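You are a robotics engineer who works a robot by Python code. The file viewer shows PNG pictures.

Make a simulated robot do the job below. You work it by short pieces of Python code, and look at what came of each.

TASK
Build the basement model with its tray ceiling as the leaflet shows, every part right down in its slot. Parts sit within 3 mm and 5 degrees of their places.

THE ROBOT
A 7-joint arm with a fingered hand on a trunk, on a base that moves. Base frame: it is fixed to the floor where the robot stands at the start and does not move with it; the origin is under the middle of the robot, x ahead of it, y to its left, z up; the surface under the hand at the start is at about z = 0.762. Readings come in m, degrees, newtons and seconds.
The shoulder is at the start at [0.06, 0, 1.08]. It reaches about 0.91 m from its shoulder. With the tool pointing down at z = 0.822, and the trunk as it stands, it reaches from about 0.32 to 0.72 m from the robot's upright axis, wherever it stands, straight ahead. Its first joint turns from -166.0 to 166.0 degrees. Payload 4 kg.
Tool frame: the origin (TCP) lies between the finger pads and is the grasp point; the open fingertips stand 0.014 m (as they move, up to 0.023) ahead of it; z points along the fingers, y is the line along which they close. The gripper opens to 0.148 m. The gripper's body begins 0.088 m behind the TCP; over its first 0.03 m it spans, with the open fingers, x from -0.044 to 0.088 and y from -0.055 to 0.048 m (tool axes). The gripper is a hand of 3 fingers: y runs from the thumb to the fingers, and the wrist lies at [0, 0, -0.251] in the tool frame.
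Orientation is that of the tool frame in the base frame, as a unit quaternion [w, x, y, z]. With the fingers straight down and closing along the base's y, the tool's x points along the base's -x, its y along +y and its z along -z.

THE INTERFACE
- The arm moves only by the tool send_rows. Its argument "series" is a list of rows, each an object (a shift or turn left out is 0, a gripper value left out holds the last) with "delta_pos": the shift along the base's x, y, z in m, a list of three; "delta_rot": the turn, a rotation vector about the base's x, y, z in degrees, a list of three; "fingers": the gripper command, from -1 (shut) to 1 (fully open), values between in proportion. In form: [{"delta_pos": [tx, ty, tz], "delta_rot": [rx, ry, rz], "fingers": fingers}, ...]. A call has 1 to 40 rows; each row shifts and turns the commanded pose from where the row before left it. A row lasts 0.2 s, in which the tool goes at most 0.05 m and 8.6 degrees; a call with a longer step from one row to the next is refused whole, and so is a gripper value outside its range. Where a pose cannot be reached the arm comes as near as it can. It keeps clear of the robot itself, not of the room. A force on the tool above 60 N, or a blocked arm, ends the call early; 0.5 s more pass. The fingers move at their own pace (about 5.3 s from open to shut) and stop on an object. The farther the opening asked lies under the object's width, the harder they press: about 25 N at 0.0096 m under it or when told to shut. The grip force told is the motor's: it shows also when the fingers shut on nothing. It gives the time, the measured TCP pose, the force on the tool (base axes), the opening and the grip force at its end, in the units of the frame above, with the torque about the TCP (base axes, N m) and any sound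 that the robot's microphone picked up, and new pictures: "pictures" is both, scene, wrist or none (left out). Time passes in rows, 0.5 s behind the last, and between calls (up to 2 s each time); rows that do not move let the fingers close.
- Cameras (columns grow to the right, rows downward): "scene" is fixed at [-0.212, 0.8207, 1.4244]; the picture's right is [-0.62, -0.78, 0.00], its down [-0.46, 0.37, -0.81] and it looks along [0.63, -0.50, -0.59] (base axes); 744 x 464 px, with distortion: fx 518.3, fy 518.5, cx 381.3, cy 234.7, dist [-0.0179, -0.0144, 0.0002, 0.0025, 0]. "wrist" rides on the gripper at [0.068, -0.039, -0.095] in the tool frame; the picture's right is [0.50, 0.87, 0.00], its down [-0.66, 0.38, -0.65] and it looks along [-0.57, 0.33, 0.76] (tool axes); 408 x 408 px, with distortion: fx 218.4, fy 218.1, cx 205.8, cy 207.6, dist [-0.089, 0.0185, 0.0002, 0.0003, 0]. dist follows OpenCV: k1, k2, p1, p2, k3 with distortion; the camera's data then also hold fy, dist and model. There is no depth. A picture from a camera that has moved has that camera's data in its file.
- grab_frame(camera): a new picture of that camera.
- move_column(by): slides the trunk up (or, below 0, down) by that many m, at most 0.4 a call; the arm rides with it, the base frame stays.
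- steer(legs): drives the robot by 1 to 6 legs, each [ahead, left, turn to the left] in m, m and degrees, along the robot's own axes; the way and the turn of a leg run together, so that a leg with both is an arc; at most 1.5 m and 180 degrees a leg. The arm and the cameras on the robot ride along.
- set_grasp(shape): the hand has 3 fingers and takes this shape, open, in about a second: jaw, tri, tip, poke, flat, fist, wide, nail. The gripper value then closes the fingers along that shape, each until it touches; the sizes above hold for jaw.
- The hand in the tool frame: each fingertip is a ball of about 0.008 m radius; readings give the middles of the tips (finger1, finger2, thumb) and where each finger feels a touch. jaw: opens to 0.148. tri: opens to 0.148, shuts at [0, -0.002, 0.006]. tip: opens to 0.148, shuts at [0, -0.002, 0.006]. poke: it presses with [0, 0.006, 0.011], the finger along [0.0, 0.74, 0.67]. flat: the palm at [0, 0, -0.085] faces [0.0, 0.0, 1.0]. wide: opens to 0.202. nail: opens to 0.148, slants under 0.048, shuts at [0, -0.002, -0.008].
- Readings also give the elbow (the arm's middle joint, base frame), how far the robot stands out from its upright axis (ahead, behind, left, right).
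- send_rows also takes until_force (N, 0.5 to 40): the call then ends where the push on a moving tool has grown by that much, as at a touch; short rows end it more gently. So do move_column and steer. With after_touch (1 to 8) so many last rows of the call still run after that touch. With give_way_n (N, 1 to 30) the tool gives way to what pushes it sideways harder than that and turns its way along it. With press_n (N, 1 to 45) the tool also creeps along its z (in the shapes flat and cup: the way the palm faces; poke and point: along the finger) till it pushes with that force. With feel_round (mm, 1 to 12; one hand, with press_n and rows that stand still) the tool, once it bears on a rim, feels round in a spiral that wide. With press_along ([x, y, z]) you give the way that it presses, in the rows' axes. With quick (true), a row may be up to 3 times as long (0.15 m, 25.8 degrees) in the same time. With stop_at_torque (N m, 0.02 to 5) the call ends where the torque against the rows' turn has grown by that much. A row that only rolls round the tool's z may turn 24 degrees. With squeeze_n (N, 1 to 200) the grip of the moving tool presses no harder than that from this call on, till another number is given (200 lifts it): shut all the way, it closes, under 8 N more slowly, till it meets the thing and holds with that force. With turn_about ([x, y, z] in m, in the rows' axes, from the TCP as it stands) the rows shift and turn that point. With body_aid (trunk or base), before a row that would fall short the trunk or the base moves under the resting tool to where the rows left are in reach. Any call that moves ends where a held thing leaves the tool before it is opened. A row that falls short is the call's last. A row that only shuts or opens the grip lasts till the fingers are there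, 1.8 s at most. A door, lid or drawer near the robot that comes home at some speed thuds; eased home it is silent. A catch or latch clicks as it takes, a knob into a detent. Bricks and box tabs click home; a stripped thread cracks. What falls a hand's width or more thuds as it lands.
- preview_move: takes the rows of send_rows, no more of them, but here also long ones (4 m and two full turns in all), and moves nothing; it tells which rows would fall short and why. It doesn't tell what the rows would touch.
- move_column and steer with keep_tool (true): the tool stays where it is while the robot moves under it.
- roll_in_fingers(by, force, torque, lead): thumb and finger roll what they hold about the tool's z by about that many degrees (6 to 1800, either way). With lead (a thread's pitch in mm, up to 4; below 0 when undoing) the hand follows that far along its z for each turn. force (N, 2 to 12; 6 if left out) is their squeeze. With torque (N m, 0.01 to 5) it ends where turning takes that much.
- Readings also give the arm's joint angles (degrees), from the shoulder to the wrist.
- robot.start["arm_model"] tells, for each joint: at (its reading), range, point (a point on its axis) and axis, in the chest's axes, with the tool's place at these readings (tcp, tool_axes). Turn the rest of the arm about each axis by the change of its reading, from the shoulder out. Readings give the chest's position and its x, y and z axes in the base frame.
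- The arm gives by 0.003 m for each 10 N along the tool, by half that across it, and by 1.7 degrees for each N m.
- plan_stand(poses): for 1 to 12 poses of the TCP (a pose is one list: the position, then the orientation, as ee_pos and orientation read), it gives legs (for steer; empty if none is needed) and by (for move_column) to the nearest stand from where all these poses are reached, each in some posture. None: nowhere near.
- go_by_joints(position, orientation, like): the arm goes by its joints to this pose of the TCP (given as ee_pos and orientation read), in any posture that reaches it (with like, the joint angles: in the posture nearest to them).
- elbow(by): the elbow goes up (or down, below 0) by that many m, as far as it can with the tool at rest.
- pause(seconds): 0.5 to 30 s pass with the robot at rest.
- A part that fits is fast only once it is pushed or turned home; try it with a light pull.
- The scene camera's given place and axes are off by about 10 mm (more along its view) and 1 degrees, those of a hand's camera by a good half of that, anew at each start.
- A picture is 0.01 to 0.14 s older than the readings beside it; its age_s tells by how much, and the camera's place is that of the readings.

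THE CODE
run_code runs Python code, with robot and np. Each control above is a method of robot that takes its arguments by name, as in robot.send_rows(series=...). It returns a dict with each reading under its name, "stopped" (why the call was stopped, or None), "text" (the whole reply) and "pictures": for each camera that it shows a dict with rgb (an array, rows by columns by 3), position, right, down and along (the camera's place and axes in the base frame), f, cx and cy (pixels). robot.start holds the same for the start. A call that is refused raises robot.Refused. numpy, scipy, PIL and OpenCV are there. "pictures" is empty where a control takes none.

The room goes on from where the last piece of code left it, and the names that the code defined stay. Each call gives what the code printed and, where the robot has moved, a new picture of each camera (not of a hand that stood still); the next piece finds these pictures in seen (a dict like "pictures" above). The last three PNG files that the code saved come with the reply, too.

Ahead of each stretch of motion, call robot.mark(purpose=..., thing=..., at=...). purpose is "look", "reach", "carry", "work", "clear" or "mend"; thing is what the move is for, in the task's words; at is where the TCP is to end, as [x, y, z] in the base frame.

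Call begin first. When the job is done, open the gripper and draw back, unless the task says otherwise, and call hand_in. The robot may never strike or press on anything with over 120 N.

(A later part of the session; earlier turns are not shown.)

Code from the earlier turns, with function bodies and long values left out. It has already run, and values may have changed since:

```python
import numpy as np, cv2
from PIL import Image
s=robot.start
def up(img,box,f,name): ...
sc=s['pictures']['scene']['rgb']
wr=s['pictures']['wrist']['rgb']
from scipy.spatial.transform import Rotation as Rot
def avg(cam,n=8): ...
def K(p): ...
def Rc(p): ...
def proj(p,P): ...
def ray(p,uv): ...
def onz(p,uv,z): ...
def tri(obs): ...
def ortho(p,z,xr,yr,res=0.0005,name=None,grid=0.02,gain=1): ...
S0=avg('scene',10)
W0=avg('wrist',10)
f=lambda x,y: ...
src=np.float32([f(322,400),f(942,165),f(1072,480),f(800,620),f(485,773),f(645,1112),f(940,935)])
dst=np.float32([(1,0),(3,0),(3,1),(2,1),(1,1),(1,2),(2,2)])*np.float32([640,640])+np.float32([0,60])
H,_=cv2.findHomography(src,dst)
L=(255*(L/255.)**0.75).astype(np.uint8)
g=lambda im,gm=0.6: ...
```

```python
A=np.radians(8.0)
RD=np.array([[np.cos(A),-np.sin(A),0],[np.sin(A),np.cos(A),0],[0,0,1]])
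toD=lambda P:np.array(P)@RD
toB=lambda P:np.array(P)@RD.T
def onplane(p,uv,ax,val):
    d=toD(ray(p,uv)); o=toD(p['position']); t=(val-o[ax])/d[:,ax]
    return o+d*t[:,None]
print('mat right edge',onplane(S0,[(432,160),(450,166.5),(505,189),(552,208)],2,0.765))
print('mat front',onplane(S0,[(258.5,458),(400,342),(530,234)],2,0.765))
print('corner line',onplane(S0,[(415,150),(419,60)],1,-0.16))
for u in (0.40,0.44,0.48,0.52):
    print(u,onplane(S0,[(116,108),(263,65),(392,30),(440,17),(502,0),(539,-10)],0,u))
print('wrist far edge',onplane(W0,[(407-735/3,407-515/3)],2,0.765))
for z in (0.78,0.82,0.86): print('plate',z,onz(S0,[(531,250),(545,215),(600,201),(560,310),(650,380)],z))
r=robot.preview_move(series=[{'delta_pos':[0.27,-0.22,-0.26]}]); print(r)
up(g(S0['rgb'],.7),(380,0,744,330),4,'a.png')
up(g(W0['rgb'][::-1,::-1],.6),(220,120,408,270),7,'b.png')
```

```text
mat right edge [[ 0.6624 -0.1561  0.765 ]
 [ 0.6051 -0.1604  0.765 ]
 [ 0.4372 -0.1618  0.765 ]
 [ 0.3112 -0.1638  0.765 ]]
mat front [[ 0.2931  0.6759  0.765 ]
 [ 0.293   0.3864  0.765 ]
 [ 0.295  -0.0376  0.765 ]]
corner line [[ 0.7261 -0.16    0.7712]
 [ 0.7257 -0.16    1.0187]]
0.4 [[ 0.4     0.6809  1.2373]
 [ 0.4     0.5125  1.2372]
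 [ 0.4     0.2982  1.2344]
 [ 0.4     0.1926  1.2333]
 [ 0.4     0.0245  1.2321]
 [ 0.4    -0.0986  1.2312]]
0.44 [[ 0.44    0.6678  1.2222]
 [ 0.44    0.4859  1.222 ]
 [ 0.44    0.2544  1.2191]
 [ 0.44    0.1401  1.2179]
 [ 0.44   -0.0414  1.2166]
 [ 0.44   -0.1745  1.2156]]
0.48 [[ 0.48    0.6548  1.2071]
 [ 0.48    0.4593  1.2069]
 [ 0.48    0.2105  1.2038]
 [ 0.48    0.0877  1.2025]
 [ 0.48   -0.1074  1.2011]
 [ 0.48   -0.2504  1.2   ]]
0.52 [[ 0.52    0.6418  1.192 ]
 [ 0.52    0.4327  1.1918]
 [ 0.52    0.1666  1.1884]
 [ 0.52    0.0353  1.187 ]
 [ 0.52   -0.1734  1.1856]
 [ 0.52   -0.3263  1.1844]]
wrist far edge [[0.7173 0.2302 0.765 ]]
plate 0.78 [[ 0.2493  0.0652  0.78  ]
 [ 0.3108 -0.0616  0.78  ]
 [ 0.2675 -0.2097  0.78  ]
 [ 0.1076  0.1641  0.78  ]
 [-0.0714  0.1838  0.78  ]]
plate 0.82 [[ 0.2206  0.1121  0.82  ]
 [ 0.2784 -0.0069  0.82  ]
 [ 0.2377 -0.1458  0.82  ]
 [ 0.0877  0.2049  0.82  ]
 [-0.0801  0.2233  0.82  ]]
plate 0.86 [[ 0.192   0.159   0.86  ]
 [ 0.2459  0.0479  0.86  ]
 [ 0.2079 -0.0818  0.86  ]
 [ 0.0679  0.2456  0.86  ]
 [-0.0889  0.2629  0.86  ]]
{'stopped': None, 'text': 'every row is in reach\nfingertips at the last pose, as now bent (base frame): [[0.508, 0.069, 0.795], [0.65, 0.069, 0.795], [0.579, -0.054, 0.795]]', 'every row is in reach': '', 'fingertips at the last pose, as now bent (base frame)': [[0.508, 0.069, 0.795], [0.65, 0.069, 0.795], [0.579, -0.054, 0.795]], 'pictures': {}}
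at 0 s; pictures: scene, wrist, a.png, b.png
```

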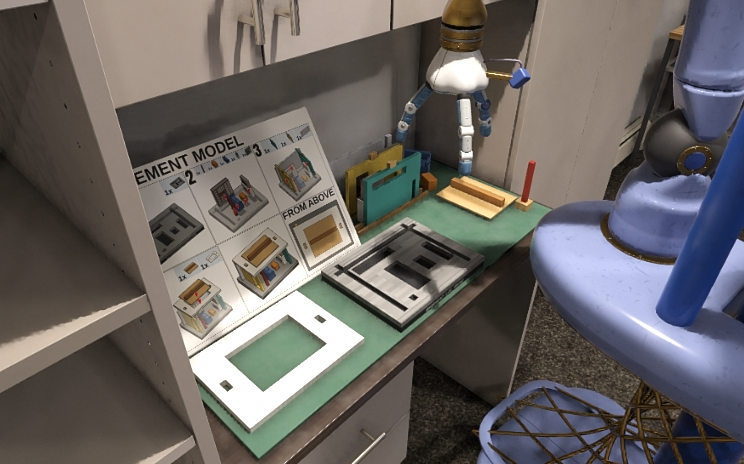

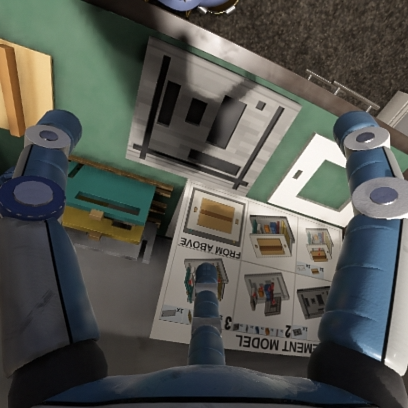

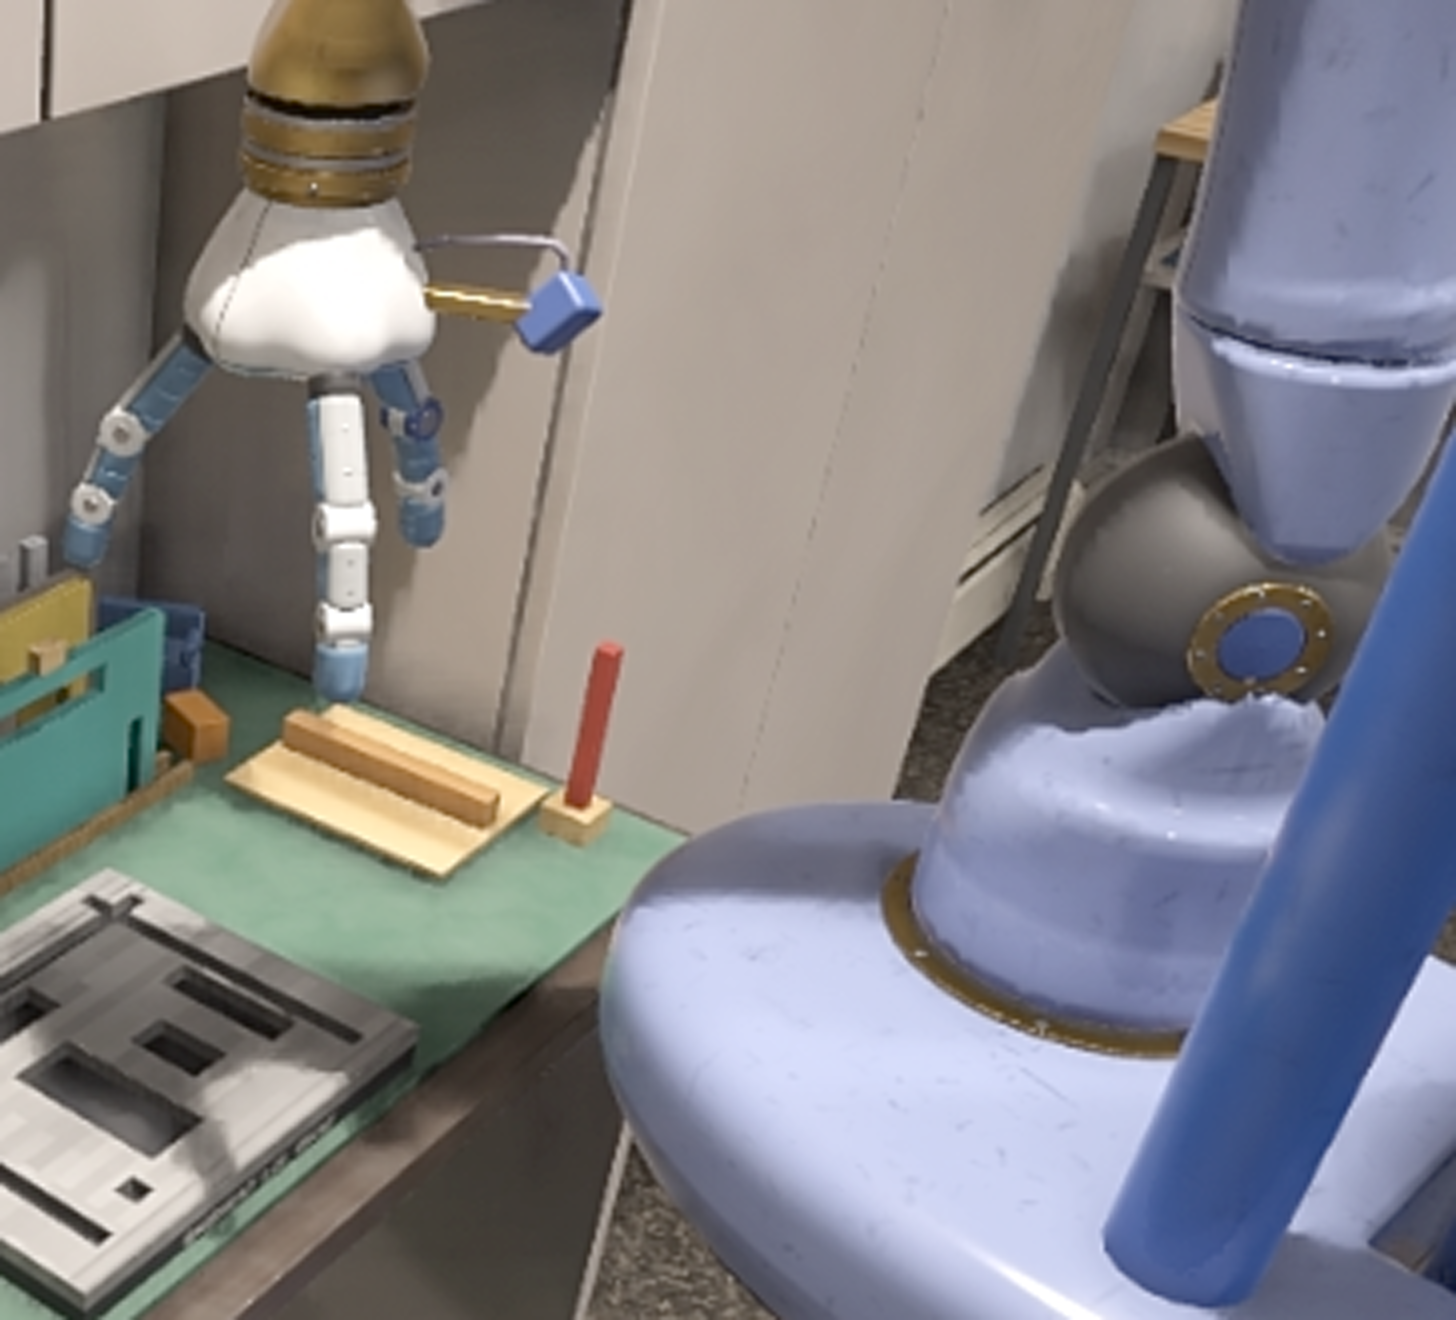

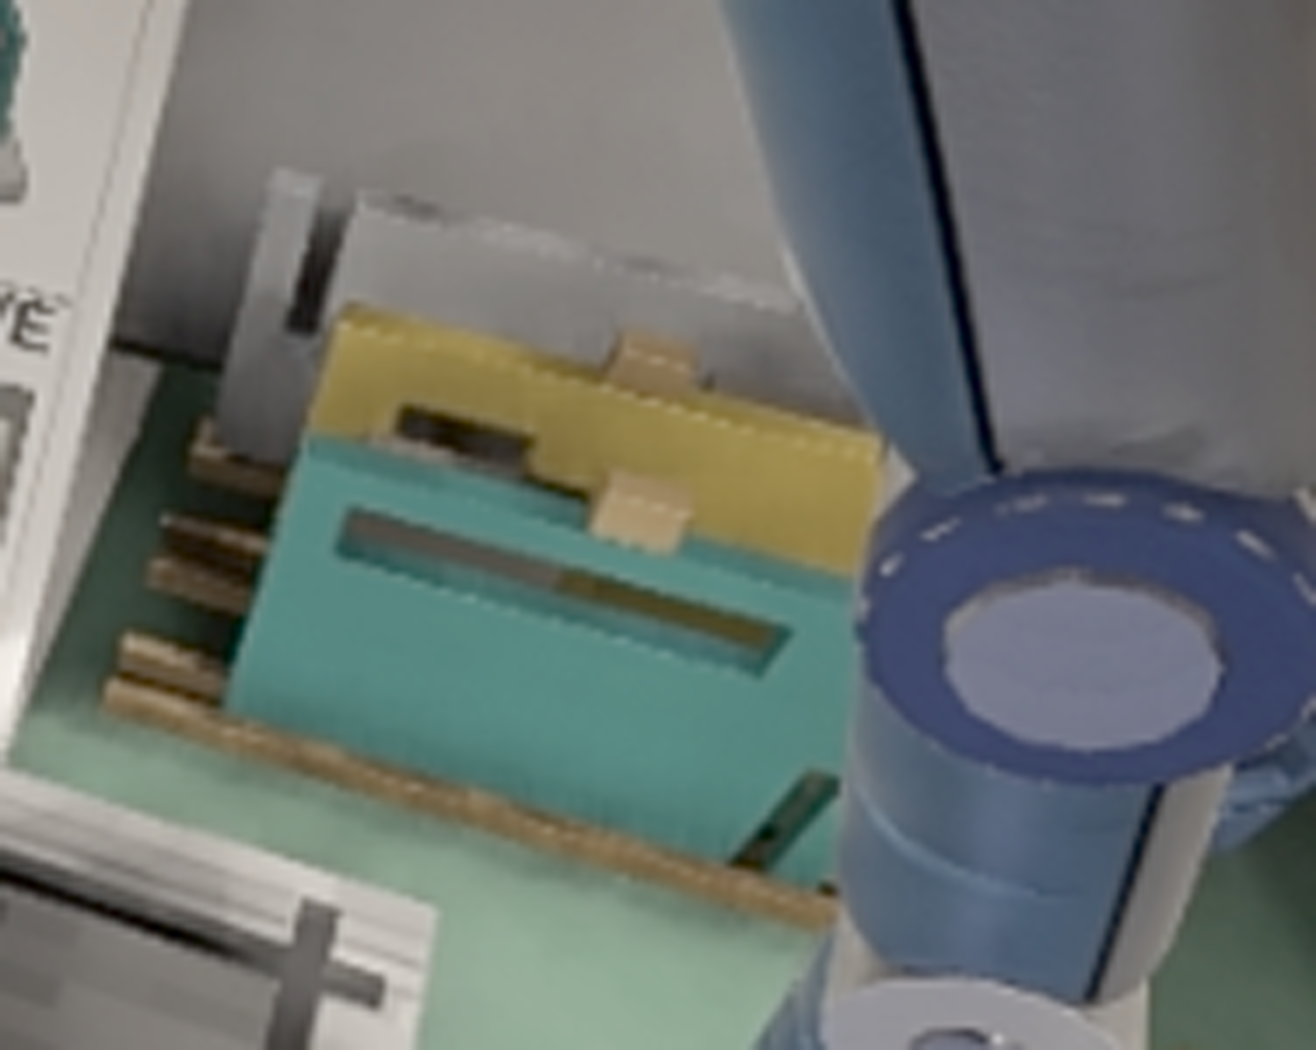

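```python
def ortho(p,z,ur,vr,res=0.0005,name=None,grid=0.02,gm=1):
    us=np.arange(ur[1],ur[0],-res); vs=np.arange(vr[1],vr[0],-res)
    V,U=np.meshgrid(vs,us)
    P=toB(np.stack([U.ravel(),V.ravel(),np.full(U.size,z)],1))
    uv=proj(p,P); uv[((P-p['position'])@p['along'])<0.01]=-10
    uv=uv.reshape(U.shape+(2,)).astype(np.float32)
    im=cv2.remap(p['rgb'],uv[...,0],uv[...,1],cv2.INTER_CUBIC)
    if gm!=1: im=g(im,gm)
    if grid:
        ov=im.copy(); gu=np.arange(np.ceil(ur[0]/grid),ur[1]/grid)*grid; gv=np.arange(np.ceil(vr[0]/grid),vr[1]/grid)*grid
        for a in gu: r=int(round((ur[1]-a)/res)); cv2.line(ov,(0,r),(im.shape[1],r),(255,255,0),1)
        for a in gv: c=int(round((vr[1]-a)/res)); cv2.line(ov,(c,0),(c,im.shape[0]),(255,255,0),1)
        im=cv2.addWeighted(ov,.2,im,.8,0)
        for a in gu: cv2.putText(im,'%.0f'%(a*1000),(0,int(round((ur[1]-a)/res))),0,.45,(255,0,255),1)
        for a in gv: cv2.putText(im,'%.0f'%(a*1000),(int(round((vr[1]-a)/res)),12),0,.45,(255,0,255),1)
    if name: Image.fromarray(im).save(name)
    return im
a=ortho(S0,0.778,(0.24,0.54),(0.08,0.39),0.0004,None,0.02,.7); b=ortho(W0,0.778,(0.24,0.54),(0.08,0.39),0.0004,None,0.02,.7)
Image.fromarray(np.hstack([a,b])).save('a.png')
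def Rq(q): return Rot.from_quat([q[1],q[2],q[3],q[0]]).as_matrix()
def show(p,box,f,name,pts=(),segs=(),gm=.75,ticks=True):
    x0,y0,x1,y1=box
    c=cv2.resize(g(p['rgb'],gm)[y0:y1,x0:x1],None,fx=f,fy=f,interpolation=cv2.INTER_CUBIC)
    T=lambda uv:((uv-[x0,y0]+.5)*f-.5)
    for sg in segs:
        P=np.linspace(sg[0],sg[1],12); cc=(P-p['position'])@Rc(p).T
        ok=(cc[:,2]>0.01)&(np.hypot(cc[:,0],cc[:,1])<1.8*cc[:,2])
        if ok.sum()<2: continue
        q=T(proj(p,P[ok]))
        cv2.polylines(c,[np.int32(q*16)],False,sg[2] if len(sg)>2 else (255,0,255),1,cv2.LINE_AA,4)
    for P in pts:
        q=T(proj(p,P))[0]; cv2.drawMarker(c,(int(round(q[0])),int(round(q[1]))),(255,0,0),0,9,1)
    if ticks:
        st=10 if f>=5 else 20 if f>=2.5 else 50
        for x in range(-(-x0//st)*st,x1,st):
            X=int((x-x0+.5)*f); cv2.line(c,(X,0),(X,6),(255,255,0),1); cv2.putText(c,str(x),(X-12,18),0,.4,(255,255,0),1)
        for y in range(-(-y0//st)*st,y1,st):
            Y=int((y-y0+.5)*f); cv2.line(c,(0,Y),(6,Y),(255,255,0),1); cv2.putText(c,str(y),(8,Y+4),0,.4,(255,255,0),1)
    if name: Image.fromarray(c).save(name)
    return c
Rt=Rq(s['orientation']); pt=np.array(s['ee_pos'])
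tp=[pt+Rt@np.array(t) for t in s['fingertips']]+[pt+Rt@[0,0,-0.14],pt+Rt@[0,0,-0.17],W0['position'],[0.06,0,1.08]]
circ=lambda c,r,n=48:[(np.array(c)+r*np.array([np.cos(a),np.sin(a),0]),np.array(c)+r*np.array([np.cos(a+2*np.pi/n),np.sin(a+2*np.pi/n),0])) for a in np.arange(n)*2*np.pi/n]
show(S0,(380,0,744,464),3,'b.png',tp,circ([0.06,0,0.918],0.09)+circ([-0.024,0,0.88],0.261))
show(W0,(0,0,408,408),2,'c.png',tp[:3]);
```

```text
at 0 s; pictures: a.png, b.png, c.png
```

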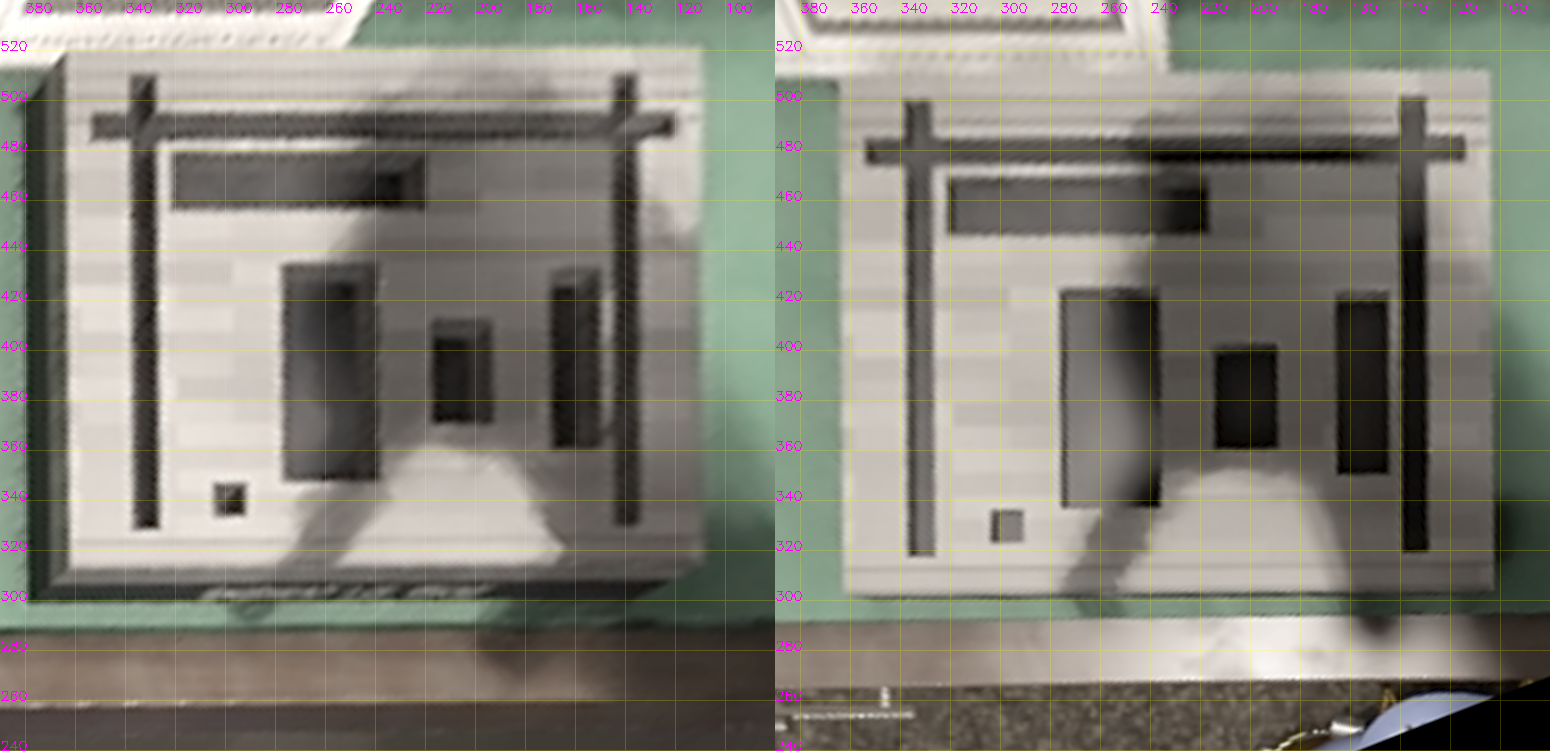

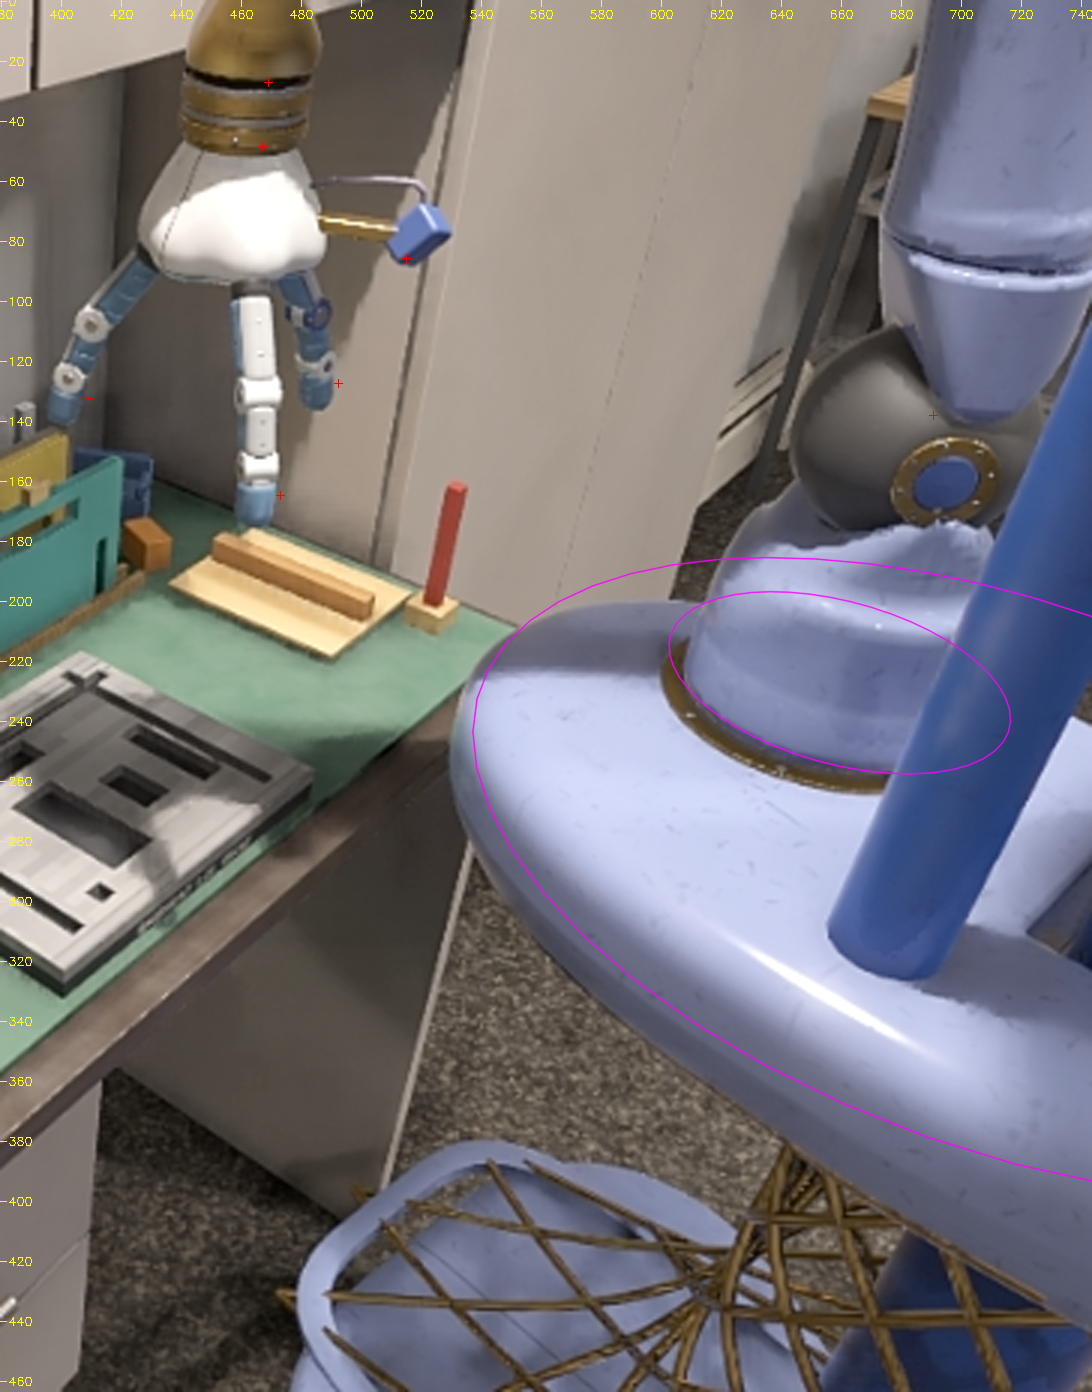

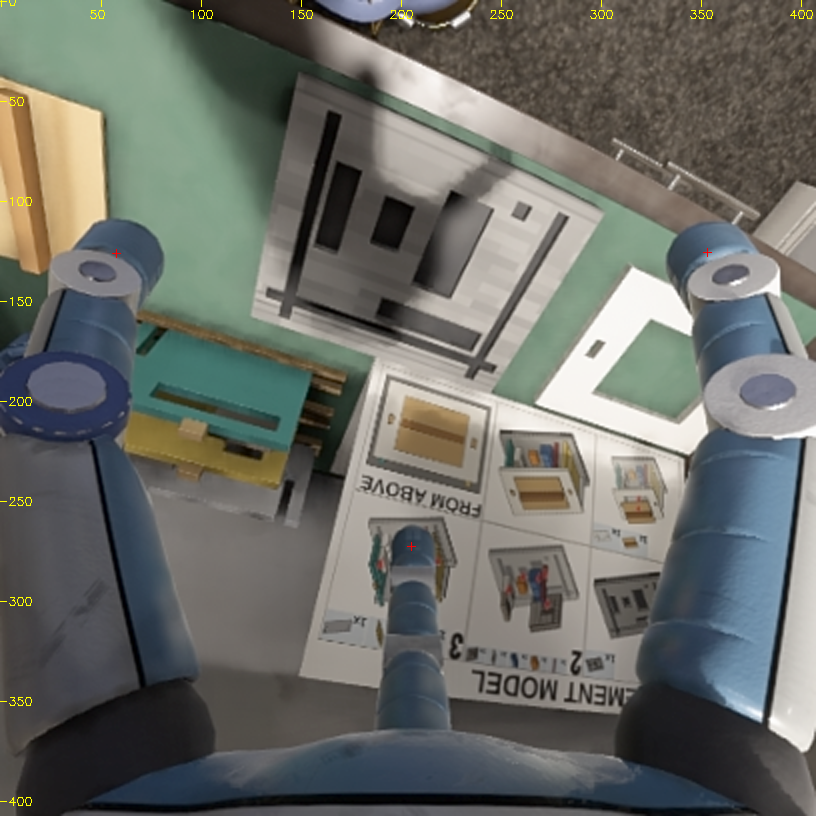

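```python
from scipy.optimize import least_squares
AM=s['arm_model']; AP=np.array(AM['point']); AX=np.array(AM['axis']); AX/=np.linalg.norm(AX,axis=1)[:,None]
Q0=np.array(AM['at']); RNG=np.array(AM['range'])
def fk(q,chest=(0,0,1.0795)):
    R=np.eye(3); t=np.zeros(3); pts=[]; axs=[]
    for i in range(7):
        pts.append(R@AP[i]+t); axs.append(R@AX[i])
        Ri=Rot.from_rotvec(AX[i]*np.radians(q[i]-Q0[i])).as_matrix()
        t=R@(AP[i]-Ri@AP[i])+t; R=R@Ri
    return R@np.array(AM['tcp'])+t+chest, R@np.array(AM['tool_axes']).T, np.array(pts)+chest, np.array(axs)
def ik(p,R,q0,chest,w=1e-4):
    def f(q):
        a,Ra,_,_=fk(q,chest)
        return np.r_[a-p,0.3*Rot.from_matrix(Ra@R.T).as_rotvec(),w*0.02*(q-q0),w*0.1*q[2]]
    r=least_squares(f,np.clip(q0,RNG[:,0]+.1,RNG[:,1]-.1),bounds=(RNG[:,0],RNG[:,1]))
    return r.x,np.linalg.norm(r.fun[:6])
RDOWN=np.diag([-1.,1,-1])
def RT(yaw,tu=0,tv=0):
    "tool orientation in the desk frame; tu: tip leans to +u (wrist toward robot); tv: tip leans to +v"
    return Rot.from_rotvec(np.radians([tv,-tu,0])).as_matrix()@Rot.from_euler('z',yaw,degrees=True).as_matrix()@RDOWN
def cabclear(q,chest):
    _,_,pts,_=fk(q,chest); pts=toD(pts); m=9
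    for a,b,r in ((pts[1],pts[3],.065),(pts[3],pts[4],.06),(pts[4],pts[5],.05)):
        X=np.linspace(a,b,20); du=0.41-X[:,0]; dz=1.225-X[:,2]
        d=np.where((du>0)&(dz>0),np.hypot(du,dz),np.maximum(du,dz))-r; m=min(m,d.min())
    return m
for nm,p,R in [('table',(0.59,-0.05,0.785),RT(25)),('tv',(0.60,0.14,0.87),RT(0)),('gray',(0.68,0.1,0.875),RT(0,12)),('gray0',(0.68,0.1,0.875),RT(0,0)),('graylift',(0.6,0.1,0.97),RT(0,50)),('back',(0.48,0.233,0.895),RT(0,0)),('side',(0.41,0.33,0.96),RT(90,35)),('post',(0.37,-0.12,0.9),RT(0)),('frame',(0.35,0.55,0.77),RT(0)),('tray',(0.40,0.233,0.94),RT(0))]:
    out=[]
    for dz in (0,-.15,-.2,-.25,-.3):
        ch=np.array([0,0,1.0795+dz]); q,e=ik(toB(p),RD@R,Q0,ch)
        out.append('%.0f(e%.0f j4 %.0f j6 %.0f)'%(cabclear(q,ch)*1000,e*1000,q[3],q[5]))
    print(nm,out)
```

```text
table ['-55(e0 j4 86 j6 42)', '15(e0 j4 83 j6 59)', '41(e0 j4 79 j6 66)', '70(e0 j4 74 j6 73)', '101(e0 j4 67 j6 81)']
tv ['-77(e0 j4 77 j6 55)', '-11(e0 j4 66 j6 75)', '21(e0 j4 59 j6 83)', '54(e0 j4 49 j6 93)', '54(e0 j4 30 j6 106)']
gray ['-76(e0 j4 71 j6 46)', '-2(e0 j4 60 j6 66)', '31(e0 j4 51 j6 75)', '55(e0 j4 38 j6 85)', '58(e6 j4 13 j6 102)']
gray0 ['-40(e0 j4 49 j6 69)', '49(e0 j4 26 j6 94)', '52(e10 j4 13 j6 104)', '58(e25 j4 13 j6 106)', '67(e44 j4 13 j6 108)']
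graylift ['2(e0 j4 125 j6 -19)', '31(e0 j4 115 j6 17)', '38(e0 j4 109 j6 24)', '42(e0 j4 102 j6 31)', '44(e0 j4 93 j6 39)']
back ['-46(e0 j4 98 j6 48)', '-4(e0 j4 86 j6 70)', '10(e0 j4 80 j6 78)', '25(e0 j4 71 j6 87)', '29(e0 j4 60 j6 96)']
side ['106(e0 j4 117 j6 36)', '106(e0 j4 105 j6 54)', '106(e0 j4 98 j6 61)', '106(e0 j4 90 j6 68)', '106(e0 j4 80 j6 76)']
post ['24(e0 j4 132 j6 34)', '34(e0 j4 119 j6 63)', '34(e0 j4 113 j6 72)', '34(e0 j4 105 j6 80)', '34(e0 j4 96 j6 89)']
frame ['115(e0 j4 48 j6 60)', '155(e0 j4 46 j6 75)', '163(e0 j4 40 j6 82)', '163(e0 j4 28 j6 92)', '166(e8 j4 13 j6 104)']
tray ['-20(e0 j4 111 j6 48)', '-14(e0 j4 97 j6 72)', '-14(e0 j4 89 j6 81)', '-14(e0 j4 80 j6 90)', '-14(e0 j4 69 j6 99)']
at 0 s; pictures: none, as the robot has not moved
```

```python
P={}; PR={}
def par(k,v,sg): P[k]=float(v); PR[k]=(float(v),sg)
for a in 'xyz':
    par('S.r'+a,0,0.015); par('S.t'+a,0,0.012); par('W.r'+a,0,0.009); par('W.t'+a,0,0.004)
V={}
def addview(n,p,kind,r=None):
    V[n]=dict(p=p,kind=kind,r=r)
    if kind=='W':
        for a in 'xyz': par(n+'.t'+a,0,0.0005); par(n+'.r'+a,0,0.0015)
def cam(n,p=None):
    "corrected camera, base frame"
    k=V[n]['kind'] if p is None else n
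    p0=V[n]['p'] if p is None else p
    R=Rot.from_matrix(Rc(p0).T).as_matrix()
    dr=np.array([P[k+'.r'+a]+(P.get(n+'.r'+a,0) if p is None else 0) for a in 'xyz']); dt=np.array([P[k+'.t'+a]+(P.get(n+'.t'+a,0) if p is None else 0) for a in 'xyz'])
    q=dict(p0); q['position']=p0['position']+R@dt; R=R@Rot.from_rotvec(dr).as_matrix()
    q['right'],q['down'],q['along']=R.T
    return q
addview('s0',S0,'S',s); addview('w0',W0,'W',s)
def Rz(a): c,s_=np.cos(a),np.sin(a); return np.array([[c,-s_,0],[s_,c,0],[0,0,1]])
par('mat.z',0.762,0.003)
par('base.u',0.4065,.02);par('base.v',0.233,.02);par('base.a',0.005,.05);par('base.z',0.778,.006)
SL={'out':(0,0,.21,.26),'L':(.002,.099,.182,.0102),'R':(.003,-.099,.182,.0102),'B':(.074,0,.0102,.24),'fire':(.0515,.0355,.0225,.1045),'sofa':(-.0255,.023,.0875,.0395),'table':(-.025,-.031,.042,.025),'tv':(-.0195,-.078,.073,.0205),'post':(-.077,.064,.013,.013)}
for k,(a,b,c,d) in SL.items():
    sg=1e-6 if k=='out' else .004
    par('base.%s.u'%k,a,sg);par('base.%s.v'%k,b,sg);par('base.%s.du'%k,c,.004);par('base.%s.dv'%k,d,.004)
def slotc(k,z=None): return np.array([P['base.u'],P['base.v'],P['base.z'] if z is None else z])+Rz(P['base.a'])@[P['base.%s.u'%k],P['base.%s.v'%k],0]
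def e_base():
    E={}; R=Rz(P['base.a'])
    for k in SL:
        c=slotc(k); h=np.array([P['base.%s.du'%k],P['base.%s.dv'%k],0])/2
        C=[c+R@(h*sg) for sg in ([1,1,0],[1,-1,0],[-1,-1,0],[-1,1,0])]
        for i,nm in enumerate(('far','right','near','left')): E[k+'.'+nm]=(C[i],C[(i+1)%4])
    return E
MODELS={'base':e_base}
EOBS={}  # (view,model)-> list of (edge, unit rays in cam)
POBS=[]  # (view, fn -> desk point, uv, sigma)
def camrays(p,uv):
    n=cv2.undistortPointsIter(np.array(uv,float).reshape(-1,1,2),K(p),np.array(p['dist']),None,None,(3,50,1e-9)).reshape(-1,2)
    return np.c_[n,np.ones(len(n))]
def findedges(vn,mn,rad=3,only=None,skip=(),vis=None,thr=6,mask=None):
    c=cam(vn); im=(c['rgb'].astype(np.float32)); out=[]
    for en,(a,b) in MODELS[mn]().items():
        if only is not None and not any(en.startswith(o) for o in only): continue
        if any(en.startswith(o) for o in skip): continue
        X=np.linspace(a,b,41)[2:-2]; cc=(toB(X)-c['position'])@Rc(c).T
        ok=(cc[:,2]>0.01)&(np.hypot(cc[:,0],cc[:,1])<1.6*cc[:,2])
        if vis is not None: ok&=vis(toD(c['position']),X)
        X=X[ok]
        if len(X)<3: continue
        uv=proj(c,toB(X)); t=proj(c,toB(X+(b-a)*1e-3))-uv; t/=np.linalg.norm(t,axis=1)[:,None]; nr=np.c_[-t[:,1],t[:,0]]
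        ok=(uv[:,0]>3)&(uv[:,1]>3)&(uv[:,0]<im.shape[1]-4)&(uv[:,1]<im.shape[0]-4)
        m=mask if mask is not None else V[vn].get('mask')
        if m is not None: ok[ok]&=m[np.int32(uv[ok,1]),np.int32(uv[ok,0])]==0
        uv=uv[ok]; nr=nr[ok]
        if len(uv)<3: continue
        L=np.linalg.norm(uv[0]-uv[-1]); idx=np.unique(np.int32(np.linspace(0,len(uv)-1,int(np.clip(L/4,2,12))+2)[1:-1]))
        uv=uv[idx]; nr=nr[idx]
        ss=np.arange(-rad-1,rad+1.01,.25); G=uv[:,None,:]+ss[None,:,None]*nr[:,None,:]
        tt=np.c_[nr[:,1],-nr[:,0]][:,None,:]
        pr=sum(cv2.remap(im,(G+tt*o)[...,0].astype(np.float32),(G+tt*o)[...,1].astype(np.float32),cv2.INTER_CUBIC) for o in (-1,0,1))/3
        gr=np.linalg.norm(pr[:,6:]-pr[:,:-6],axis=2); sc_=ss[3:-3]
        pts=[]
        for i in range(len(uv)):
            gi=gr[i]; pk=[j for j in range(1,len(gi)-1) if gi[j]>=gi[j-1] and gi[j]>gi[j+1] and gi[j]>thr]
            if not pk: continue
            j=max(pk,key=lambda j:gi[j]**.7*np.exp(-.5*(sc_[j]/(.6*rad))**2))
            o=sc_[j]+.25*.5*(gi[j-1]-gi[j+1])/(gi[j-1]-2*gi[j]+gi[j+1]-1e-9)
            pts.append(uv[i]+o*nr[i])
        if pts: out.append((en,camrays(c,pts),np.array(pts)))
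    EOBS[vn,mn]=out
def resid(keys,pobs):
    cs={}; Es={}; r=[]
    for (vn,mn) in keys:
        if vn not in cs: cs[vn]=cam(vn)
        if mn not in Es: Es[mn]=MODELS[mn]()
        c=cs[vn]; M=Rc(c)@RD; o=toD(c['position']); ob=EOBS[vn,mn]
        if not ob: continue
        AB=(np.array([Es[mn][e[0]] for e in ob])-o)@M.T
        N=np.cross(AB[:,0],AB[:,1]); N/=np.hypot(N[:,0],N[:,1])[:,None]
        for n_,e in zip(N,ob): r.append(e[1]@n_*c['f']/0.5)
    for vn,fn,uv,sg in pobs:
        if vn not in cs: cs[vn]=cam(vn)
        r.append((proj(cs[vn],toB(fn()))[0]-uv)/sg)
    return np.concatenate(r)
def solve(free,keys=None,pobs=None,verbose=True):
    keys=list(EOBS) if keys is None else keys; pobs=POBS if pobs is None else pobs
    ks=[k for k in P if any(k==f_ or k.startswith(f_+'.') for f_ in free) and PR[k][1]>1e-5]
    m=np.array([PR[k][0] for k in ks]); sg=np.array([PR[k][1] for k in ks])
    def f(x):
        for k,v in zip(ks,m+x*sg): P[k]=v
        r=resid(keys,pobs); r=np.sign(r)*np.sqrt(2.25*np.log1p(r*r/2.25)+0.02*r*r)
        return np.r_[r,x]
    o=least_squares(f,(np.array([P[k] for k in ks])-m)/sg,max_nfev=30); f(o.x)
    sd=np.sqrt(np.diag(np.linalg.inv(o.jac.T@o.jac)))*sg
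    SD.update(zip(ks,sd))
    if verbose: r=resid(keys,pobs); print('n',len(r),'median px',np.median(abs(r))*.5)
SD={}
def pp(*pre): print('; '.join('%s %.1f±%.1f'%(k,P[k]*1000,SD.get(k,0)*1000) for k in P if any(k==a or k.startswith(a+'.') for a in pre)))
for X,uv in zip(tp[:3]+[np.array([0.06,0,1.0795])],[(464.7,168.3),(401,135.3),(485,130.5),(684,141)]):
    POBS.append(('s0',(lambda X=X:toD(X)),np.array(uv),1.0 if X[0]>.1 else 4))
tmp=[]
for en,a,b in [('out.right',(320+437/5,110+537/5),(407-846/3,407-748/3)),('out.near',(320+820/5,110+742/5),(407-778/3,407-1112/3)),('out.left',(320+407/5,110+1070/5),(407-320/3,407-903/3)),('out.far',(320+8/5,110+808/5),(407-487/3,407-634/3))]:
    tmp+=[('s0',(lambda en=en:e_base()[en][0]),np.array(a)-.4,3),('w0',(lambda en=en:e_base()[en][0]),np.array(b)+.33,3)]
solve(['S','W','base.u','base.v','base.a','base.z'],[],POBS+tmp)
for rad in (2,1.5):
    findedges('s0','base',rad); findedges('w0','base',rad); solve(['S','W','base'])
pp('S','W','base')
segs=lambda mn,col=(255,0,255):[(toB(a),toB(b),col) for a,b in MODELS[mn]().values()]
show(cam('s0'),(310,205,495,340),6,'a.png',(),segs('base'))
c=cam('s0')
print('cab',onplane(c,[(116,108),(263,65),(392,30),(539,-10)],0,0.42),onplane(c,[(505,189),(450,166.5),(552,208)],2,0.762),onplane(c,[(415,150),(419,60)],1,-0.17))
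print('desk edge',onplane(cam('w0'),[(160,2),(250,63),(320,108)],2,0.76))
# plate: support distances from silhouette
sil=np.array([(610,200),(590,200.5),(570,204),(552,212),(540,222),(532,237),(530,252),(533,272),(542,293),(560,318),(580,338),(610,362),(640,382),(690,412),(740,440)])
def plate(x,n=240):
    th=np.linspace(0,2*np.pi,n); out=[]
    for ph in np.linspace(-1.4,1.4,9):
        a=x[1]-x[5]*(1-np.cos(ph)); b=x[2]-x[5]*(1-np.cos(ph))
        X=x[0]+a*np.sign(np.cos(th))*abs(np.cos(th))**(2/x[3]); Y=b*np.sign(np.sin(th))*abs(np.sin(th))**(2/x[3])*(1-x[6]*np.cos(th))
        out.append(np.c_[X,Y,np.full(n,0.915-x[4]+x[4]*np.sin(ph))])
    return np.vstack(out)
def fs(x):
    h=cv2.convexHull(proj(c,plate(x)).astype(np.float32))
    return np.r_[[cv2.pointPolygonTest(h,(float(a),float(b)),True) for a,b in sil],(x-x0)/[.05,.05,.05,1,.02,.03,.2]]
x0=np.array([-.02,.25,.23,2.3,.035,.04,0])
o=least_squares(fs,x0,diff_step=1e-2); print(o.x,o.fun[:15],'max u',toD(plate(o.x))[:,0].max())
```

```text
n 24 median px 0.14653681258093343
n 454 median px 0.16544463196957987
n 451 median px 0.11589222906861499
S.rx 5.8±3.1; S.tx 12.8±5.0; W.rx -4.9±4.8; W.tx -5.2±3.3; S.ry -1.7±5.5; S.ty -0.7±2.8; W.ry 3.1±5.6; W.ty 3.8±2.1; S.rz 7.7±4.0; S.tz 1.1±5.4; W.rz 7.2±5.4; W.tz -3.5±2.0; base.u 410.1±2.5; base.v 232.1±3.0; base.a 2.6±6.3; base.z 786.0±2.7; base.out.u 0.0±0.0; base.out.v 0.0±0.0; base.out.du 207.3±1.3; base.out.dv 259.7±1.5; base.L.u 2.4±0.5; base.L.v 97.5±0.6; base.L.du 182.3±1.3; base.L.dv 10.6±0.4; base.R.u 2.4±0.4; base.R.v -99.1±0.6; base.R.du 181.7±1.3; base.R.dv 10.9±0.3; base.B.u 72.4±0.5; base.B.v 0.2±0.5; base.B.du 11.2±0.4; base.B.dv 240.7±1.6; base.fire.u 50.6±0.4; base.fire.v 34.1±0.5; base.fire.du 23.9±0.4; base.fire.dv 105.3±1.0; base.sofa.u -26.1±0.4;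 base.sofa.v 21.4±0.3; base.sofa.du 87.9±0.7; base.sofa.dv 40.8±0.4; base.table.u -26.1±0.4; base.table.v -32.5±0.4; base.table.du 42.2±0.6; base.table.dv 25.2±0.5; base.tv.u -20.9±0.4; base.tv.v -78.6±0.5; base.tv.du 73.1±0.8; base.tv.dv 21.0±0.3; base.post.u -76.8±0.6; base.post.v 63.4±0.6; base.post.du 13.3±0.6; base.post.dv 13.2±0.8
cab [[ 0.42    0.6608  1.2317]
 [ 0.42    0.4829  1.2312]
 [ 0.42    0.2559  1.2279]
 [ 0.42   -0.1661  1.2236]] [[ 0.4376 -0.1836  0.762 ]
 [ 0.609  -0.1852  0.762 ]
 [ 0.3095 -0.1835  0.762 ]] [[ 0.7191 -0.17    0.7792]
 [ 0.7162 -0.17    1.0262]]
desk edge [[0.265  0.102  0.76  ]
 [0.2861 0.2552 0.76  ]
 [0.2982 0.4065 0.76  ]]
[-0.0557  0.3182  0.1763  2.1211  0.1121  0.141   0.    ] [ 0.4418  0.7226  1.2524 -0.7281 -0.6337 -0.749   0.2152  1.1273  0.0264
 -0.9538 -0.8842 -0.4103  0.6121  1.4609 -0.8806] max u 0.26131169269990373
at 0 s; pictures: a.png
```

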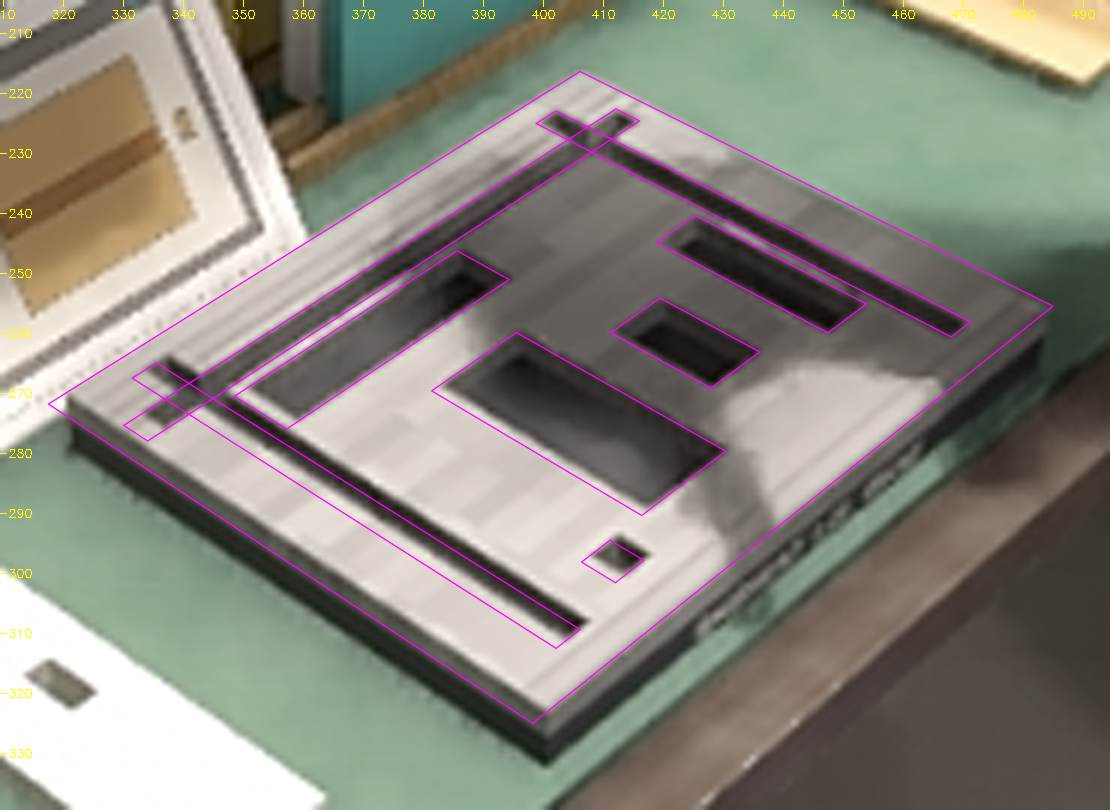

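```python
so={'out':[(68,52),(704,562)],'L':[(132,75),(159,530)],'R':[(613,74),(640,525)],'B':[(91,114),(675,138)],'fire':[(172,152),(426,209)],'sofa':[(282,263),(380,481)],'table':[(431,319),(493,423)],'tv':[(550,268),(602,448)],'post':[(214,484),(246,516)]}
wo={'out':[(837,76),(1494,590)],'L':[(905,101),(935,556)],'R':[(1400,96),(1428,552)],'B':[(866,137),(1466,161)],'fire':[(947,177),(1209,233)],'sofa':[(1060,288),(1160,507)],'table':[(1213,344),(1278,448)],'tv':[(1335,290),(1389,473)],'post':[(991,510),(1024,542)]}
tmp=[]
for vn,p0,D,ox in (('s0',S0,so,0),('w0',W0,wo,775)):
    for k,l in D.items():
        for (x,y),en in zip(l,('.far','.near')):
            tmp.append((vn,(lambda e=k+en:e_base()[e][0]),proj(p0,toB([0.54-y*.0004,0.39-(x-ox)*.0004,0.778]))[0],0.7))
PR['S.tz']=(0,0.025); PR['base.z']=(0.781,0.004)
for k in P: P[k]=PR[k][0]
solve(['S','W','base.u','base.v','base.a','base.z'],[],[(a,b,c_,5) for a,b,c_,d in POBS+tmp])
solve(['S','W','base'],[],POBS+tmp)
for rad in (1.5,1.2):
    findedges('s0','base',rad); findedges('w0','base',rad); solve(['S','W','base'])
pp('S','W','base')
show(cam('s0'),(310,205,495,340),6,'a.png',(),segs('base'))
c=cam('s0')
print('cab',onplane(c,[(116,108),(263,65),(392,30),(539,-10)],0,0.42),onplane(c,[(505,189),(450,166.5),(552,208)],2,0.762),onplane(c,[(415,150),(419,60)],1,-0.175))
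print('desk edge',onplane(cam('w0'),proj(W0,toB([[0.54-686*.0004,.3,.778],[0.54-682*.0004,.14,.778]])),2,0.76))
def fs(x):
    h=cv2.convexHull(proj(c,plate(x)).astype(np.float32))
    return np.r_[[cv2.pointPolygonTest(h,(float(a),float(b)),True) for a,b in sil],(x-x0)/[.05,.05,.05,1,.01,.03,.2],max(0,-(x[0]-x[1])-.285)/.002]
for th in (0.025,0.045,0.07):
    x0=np.array([-.02,.25,.23,2.3,th,.05,0.05])
    o=least_squares(fs,x0,diff_step=1e-2); print(o.x,abs(o.fun[:15]).max(),'max u',toD(plate(o.x))[:,0].max())
```

```text
n 80 median px 0.031958667022399107
n 80 median px 0.0593050159618258
n 458 median px 0.06065717081224174
n 455 median px 0.05918399158873768
S.rx 3.7±2.9; S.tx 1.7±5.1; W.rx -0.4±4.7; W.tx -4.0±3.3; S.ry 11.8±5.5; S.ty 0.8±2.7; W.ry -4.0±5.6; W.ty -1.1±2.1; S.rz -7.7±4.0; S.tz -8.4±6.4; W.rz -4.1±5.4; W.tz -2.4±2.0; base.u 406.4±2.4; base.v 226.4±3.1; base.a 9.5±6.4; base.z 782.2±2.4; base.out.u 0.0±0.0; base.out.v 0.0±0.0; base.out.du 206.9±1.3; base.out.dv 258.1±1.5; base.L.u 2.5±0.4; base.L.v 97.8±0.6; base.L.du 181.8±1.3; base.L.dv 10.9±0.3; base.R.u 2.6±0.4; base.R.v -98.1±0.6; base.R.du 181.8±1.3; base.R.dv 11.0±0.3; base.B.u 72.4±0.5; base.B.v -0.2±0.4; base.B.du 11.0±0.4; base.B.dv 238.4±1.6; base.fire.u 50.6±0.4; base.fire.v 34.9±0.5; base.fire.du 23.8±0.4; base.fire.dv 104.1±1.0; base.sofa.u -25.9±0.4; base.sofa.v 22.6±0.3; base.sofa.du 87.7±0.7; base.sofa.dv 40.1±0.4; base.table.u -25.9±0.4; base.table.v -31.1±0.4; base.table.du 42.2±0.6; base.table.dv 25.3±0.5; base.tv.u -20.7±0.4; base.tv.v -77.4±0.5; base.tv.du 73.2±0.8; base.tv.dv 21.1±0.3; base.post.u -76.6±0.6; base.post.v 64.0±0.6; base.post.du 13.2±0.6; base.post.dv 13.0±0.7
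cab [[ 0.42    0.6708  1.2292]
 [ 0.42    0.4922  1.2308]
 [ 0.42    0.264   1.2301]
 [ 0.42   -0.1613  1.2308]] [[ 0.4338 -0.1919  0.762 ]
 [ 0.6043 -0.1895  0.762 ]
 [ 0.3053 -0.1949  0.762 ]] [[ 0.7163 -0.175   0.7768]
 [ 0.7199 -0.175   1.0249]]
desk edge [[0.2656 0.2995 0.76  ]
 [0.2674 0.1316 0.76  ]]
[-0.0208  0.2659  0.2071  2.6731  0.0852  0.134   0.2391] 4.026164875803173 max u 0.24586137643374936
[-0.0189  0.2677  0.1753  2.833   0.1009  0.1112  0.2312] 3.9446780863254074 max u 0.24927789392036961
[-0.0178  0.2688  0.1677  2.795   0.1056  0.1108  0.2306] 3.7859403504637985 max u 0.25107667920579274
at 0 s; pictures: a.png
```

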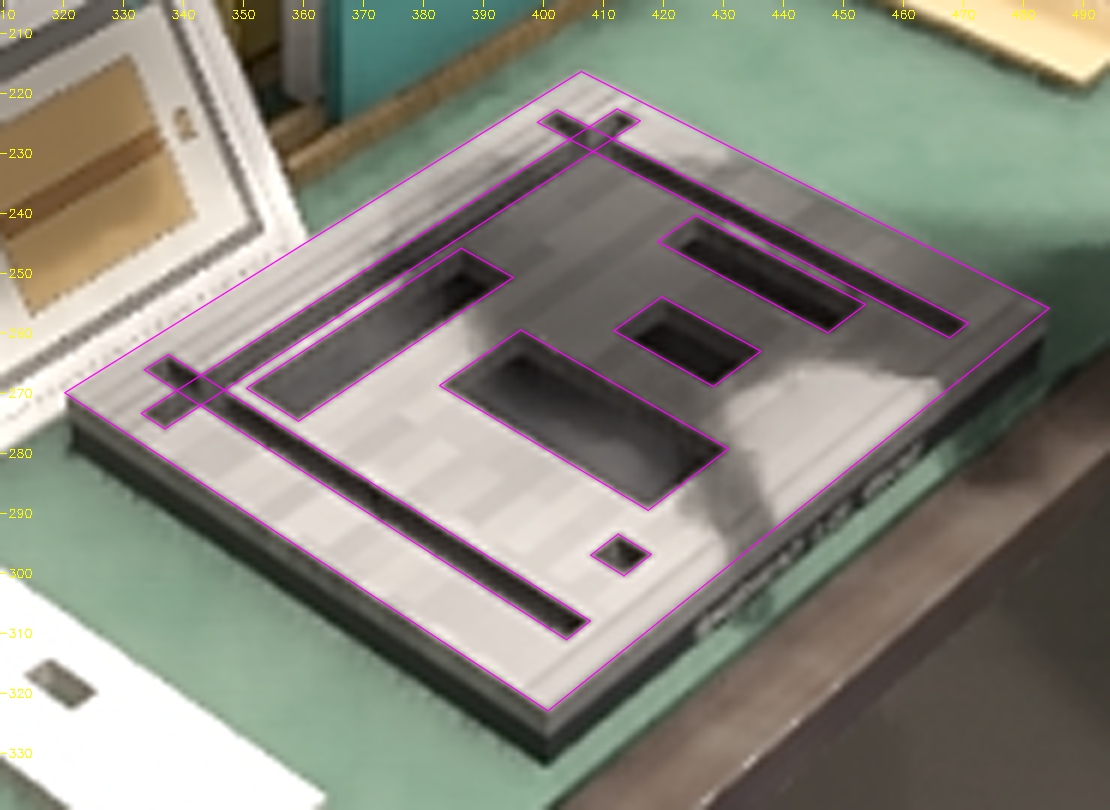

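```python
robot.mark(purpose='reach',thing='orange table',at=[0.585,0.025,0.785])
r=robot.steer(legs=[[-0.03,0,0]]); print(r['text'])
if r['stopped'] is None and r['robot x, y, heading'][0]<-0.02:
    r=robot.move_column(by=-0.18,until_force=15); print(r['text'])
```

```text
time: 1.2
ee_pos: [0.2797, 0.2485, 1.0616]
orientation: [0.001, 0.0, 1.0, 0.0]
ft_force: [-0.2, 0.5, 0.1]
ft_torque: [0.0, -0.01, -0.02]
width: 0.1481
grip_force: 0.0
shape: jaw
fingertips: [[0.0714, 0.041, 0.0057], [-0.0713, 0.0412, 0.0061], [-0.0001, -0.0819, 0.0062]]
joint angles: [-41.4, 1.1, 3.6, 114.0, -0.1, 64.9, -45.0]
elbow: [0.0616, 0.0339, 1.4136]
trunk travel left (down, up): [-0.515, 0.075]
robot x, y, heading: [-0.0286, 0.0004, 0.0]
stands out: [0.391, 0.309, 0.342, 0.261]
chest position: [-0.0292, -0.0006, 1.0809]
chest axes: [[1.0, -0.0001, -0.0002], [0.0001, 1.0, -0.0001], [0.0002, 0.0001, 1.0]]
time: 12.9
ee_pos: [0.2796, 0.2488, 0.8813]
orientation: [0.001, 0.0, 1.0, 0.0]
ft_force: [-0.4, -0.1, 0.5]
ft_torque: [0.01, 0.0, -0.02]
width: 0.1481
grip_force: 0.1
shape: jaw
fingertips: [[0.0714, 0.041, 0.0057], [-0.0713, 0.0412, 0.0061], [-0.0001, -0.0819, 0.0062]]
joint angles: [-38.5, 1.2, 6.6, 114.1, -0.2, 64.8, -44.9]
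elbow: [0.0614, 0.0308, 1.2348]
trunk travel left (down, up): [-0.335, 0.255]
robot x, y, heading: [-0.0284, 0.0004, 0.0]
stands out: [0.391, 0.309, 0.341, 0.261]
chest position: [-0.0304, -0.0002, 0.9011]
chest axes: [[1.0, -0.0001, 0.0], [0.0001, 1.0, -0.0001], [0.0, 0.0001, 1.0]]
at 13 s; pictures: scene, wrist
```

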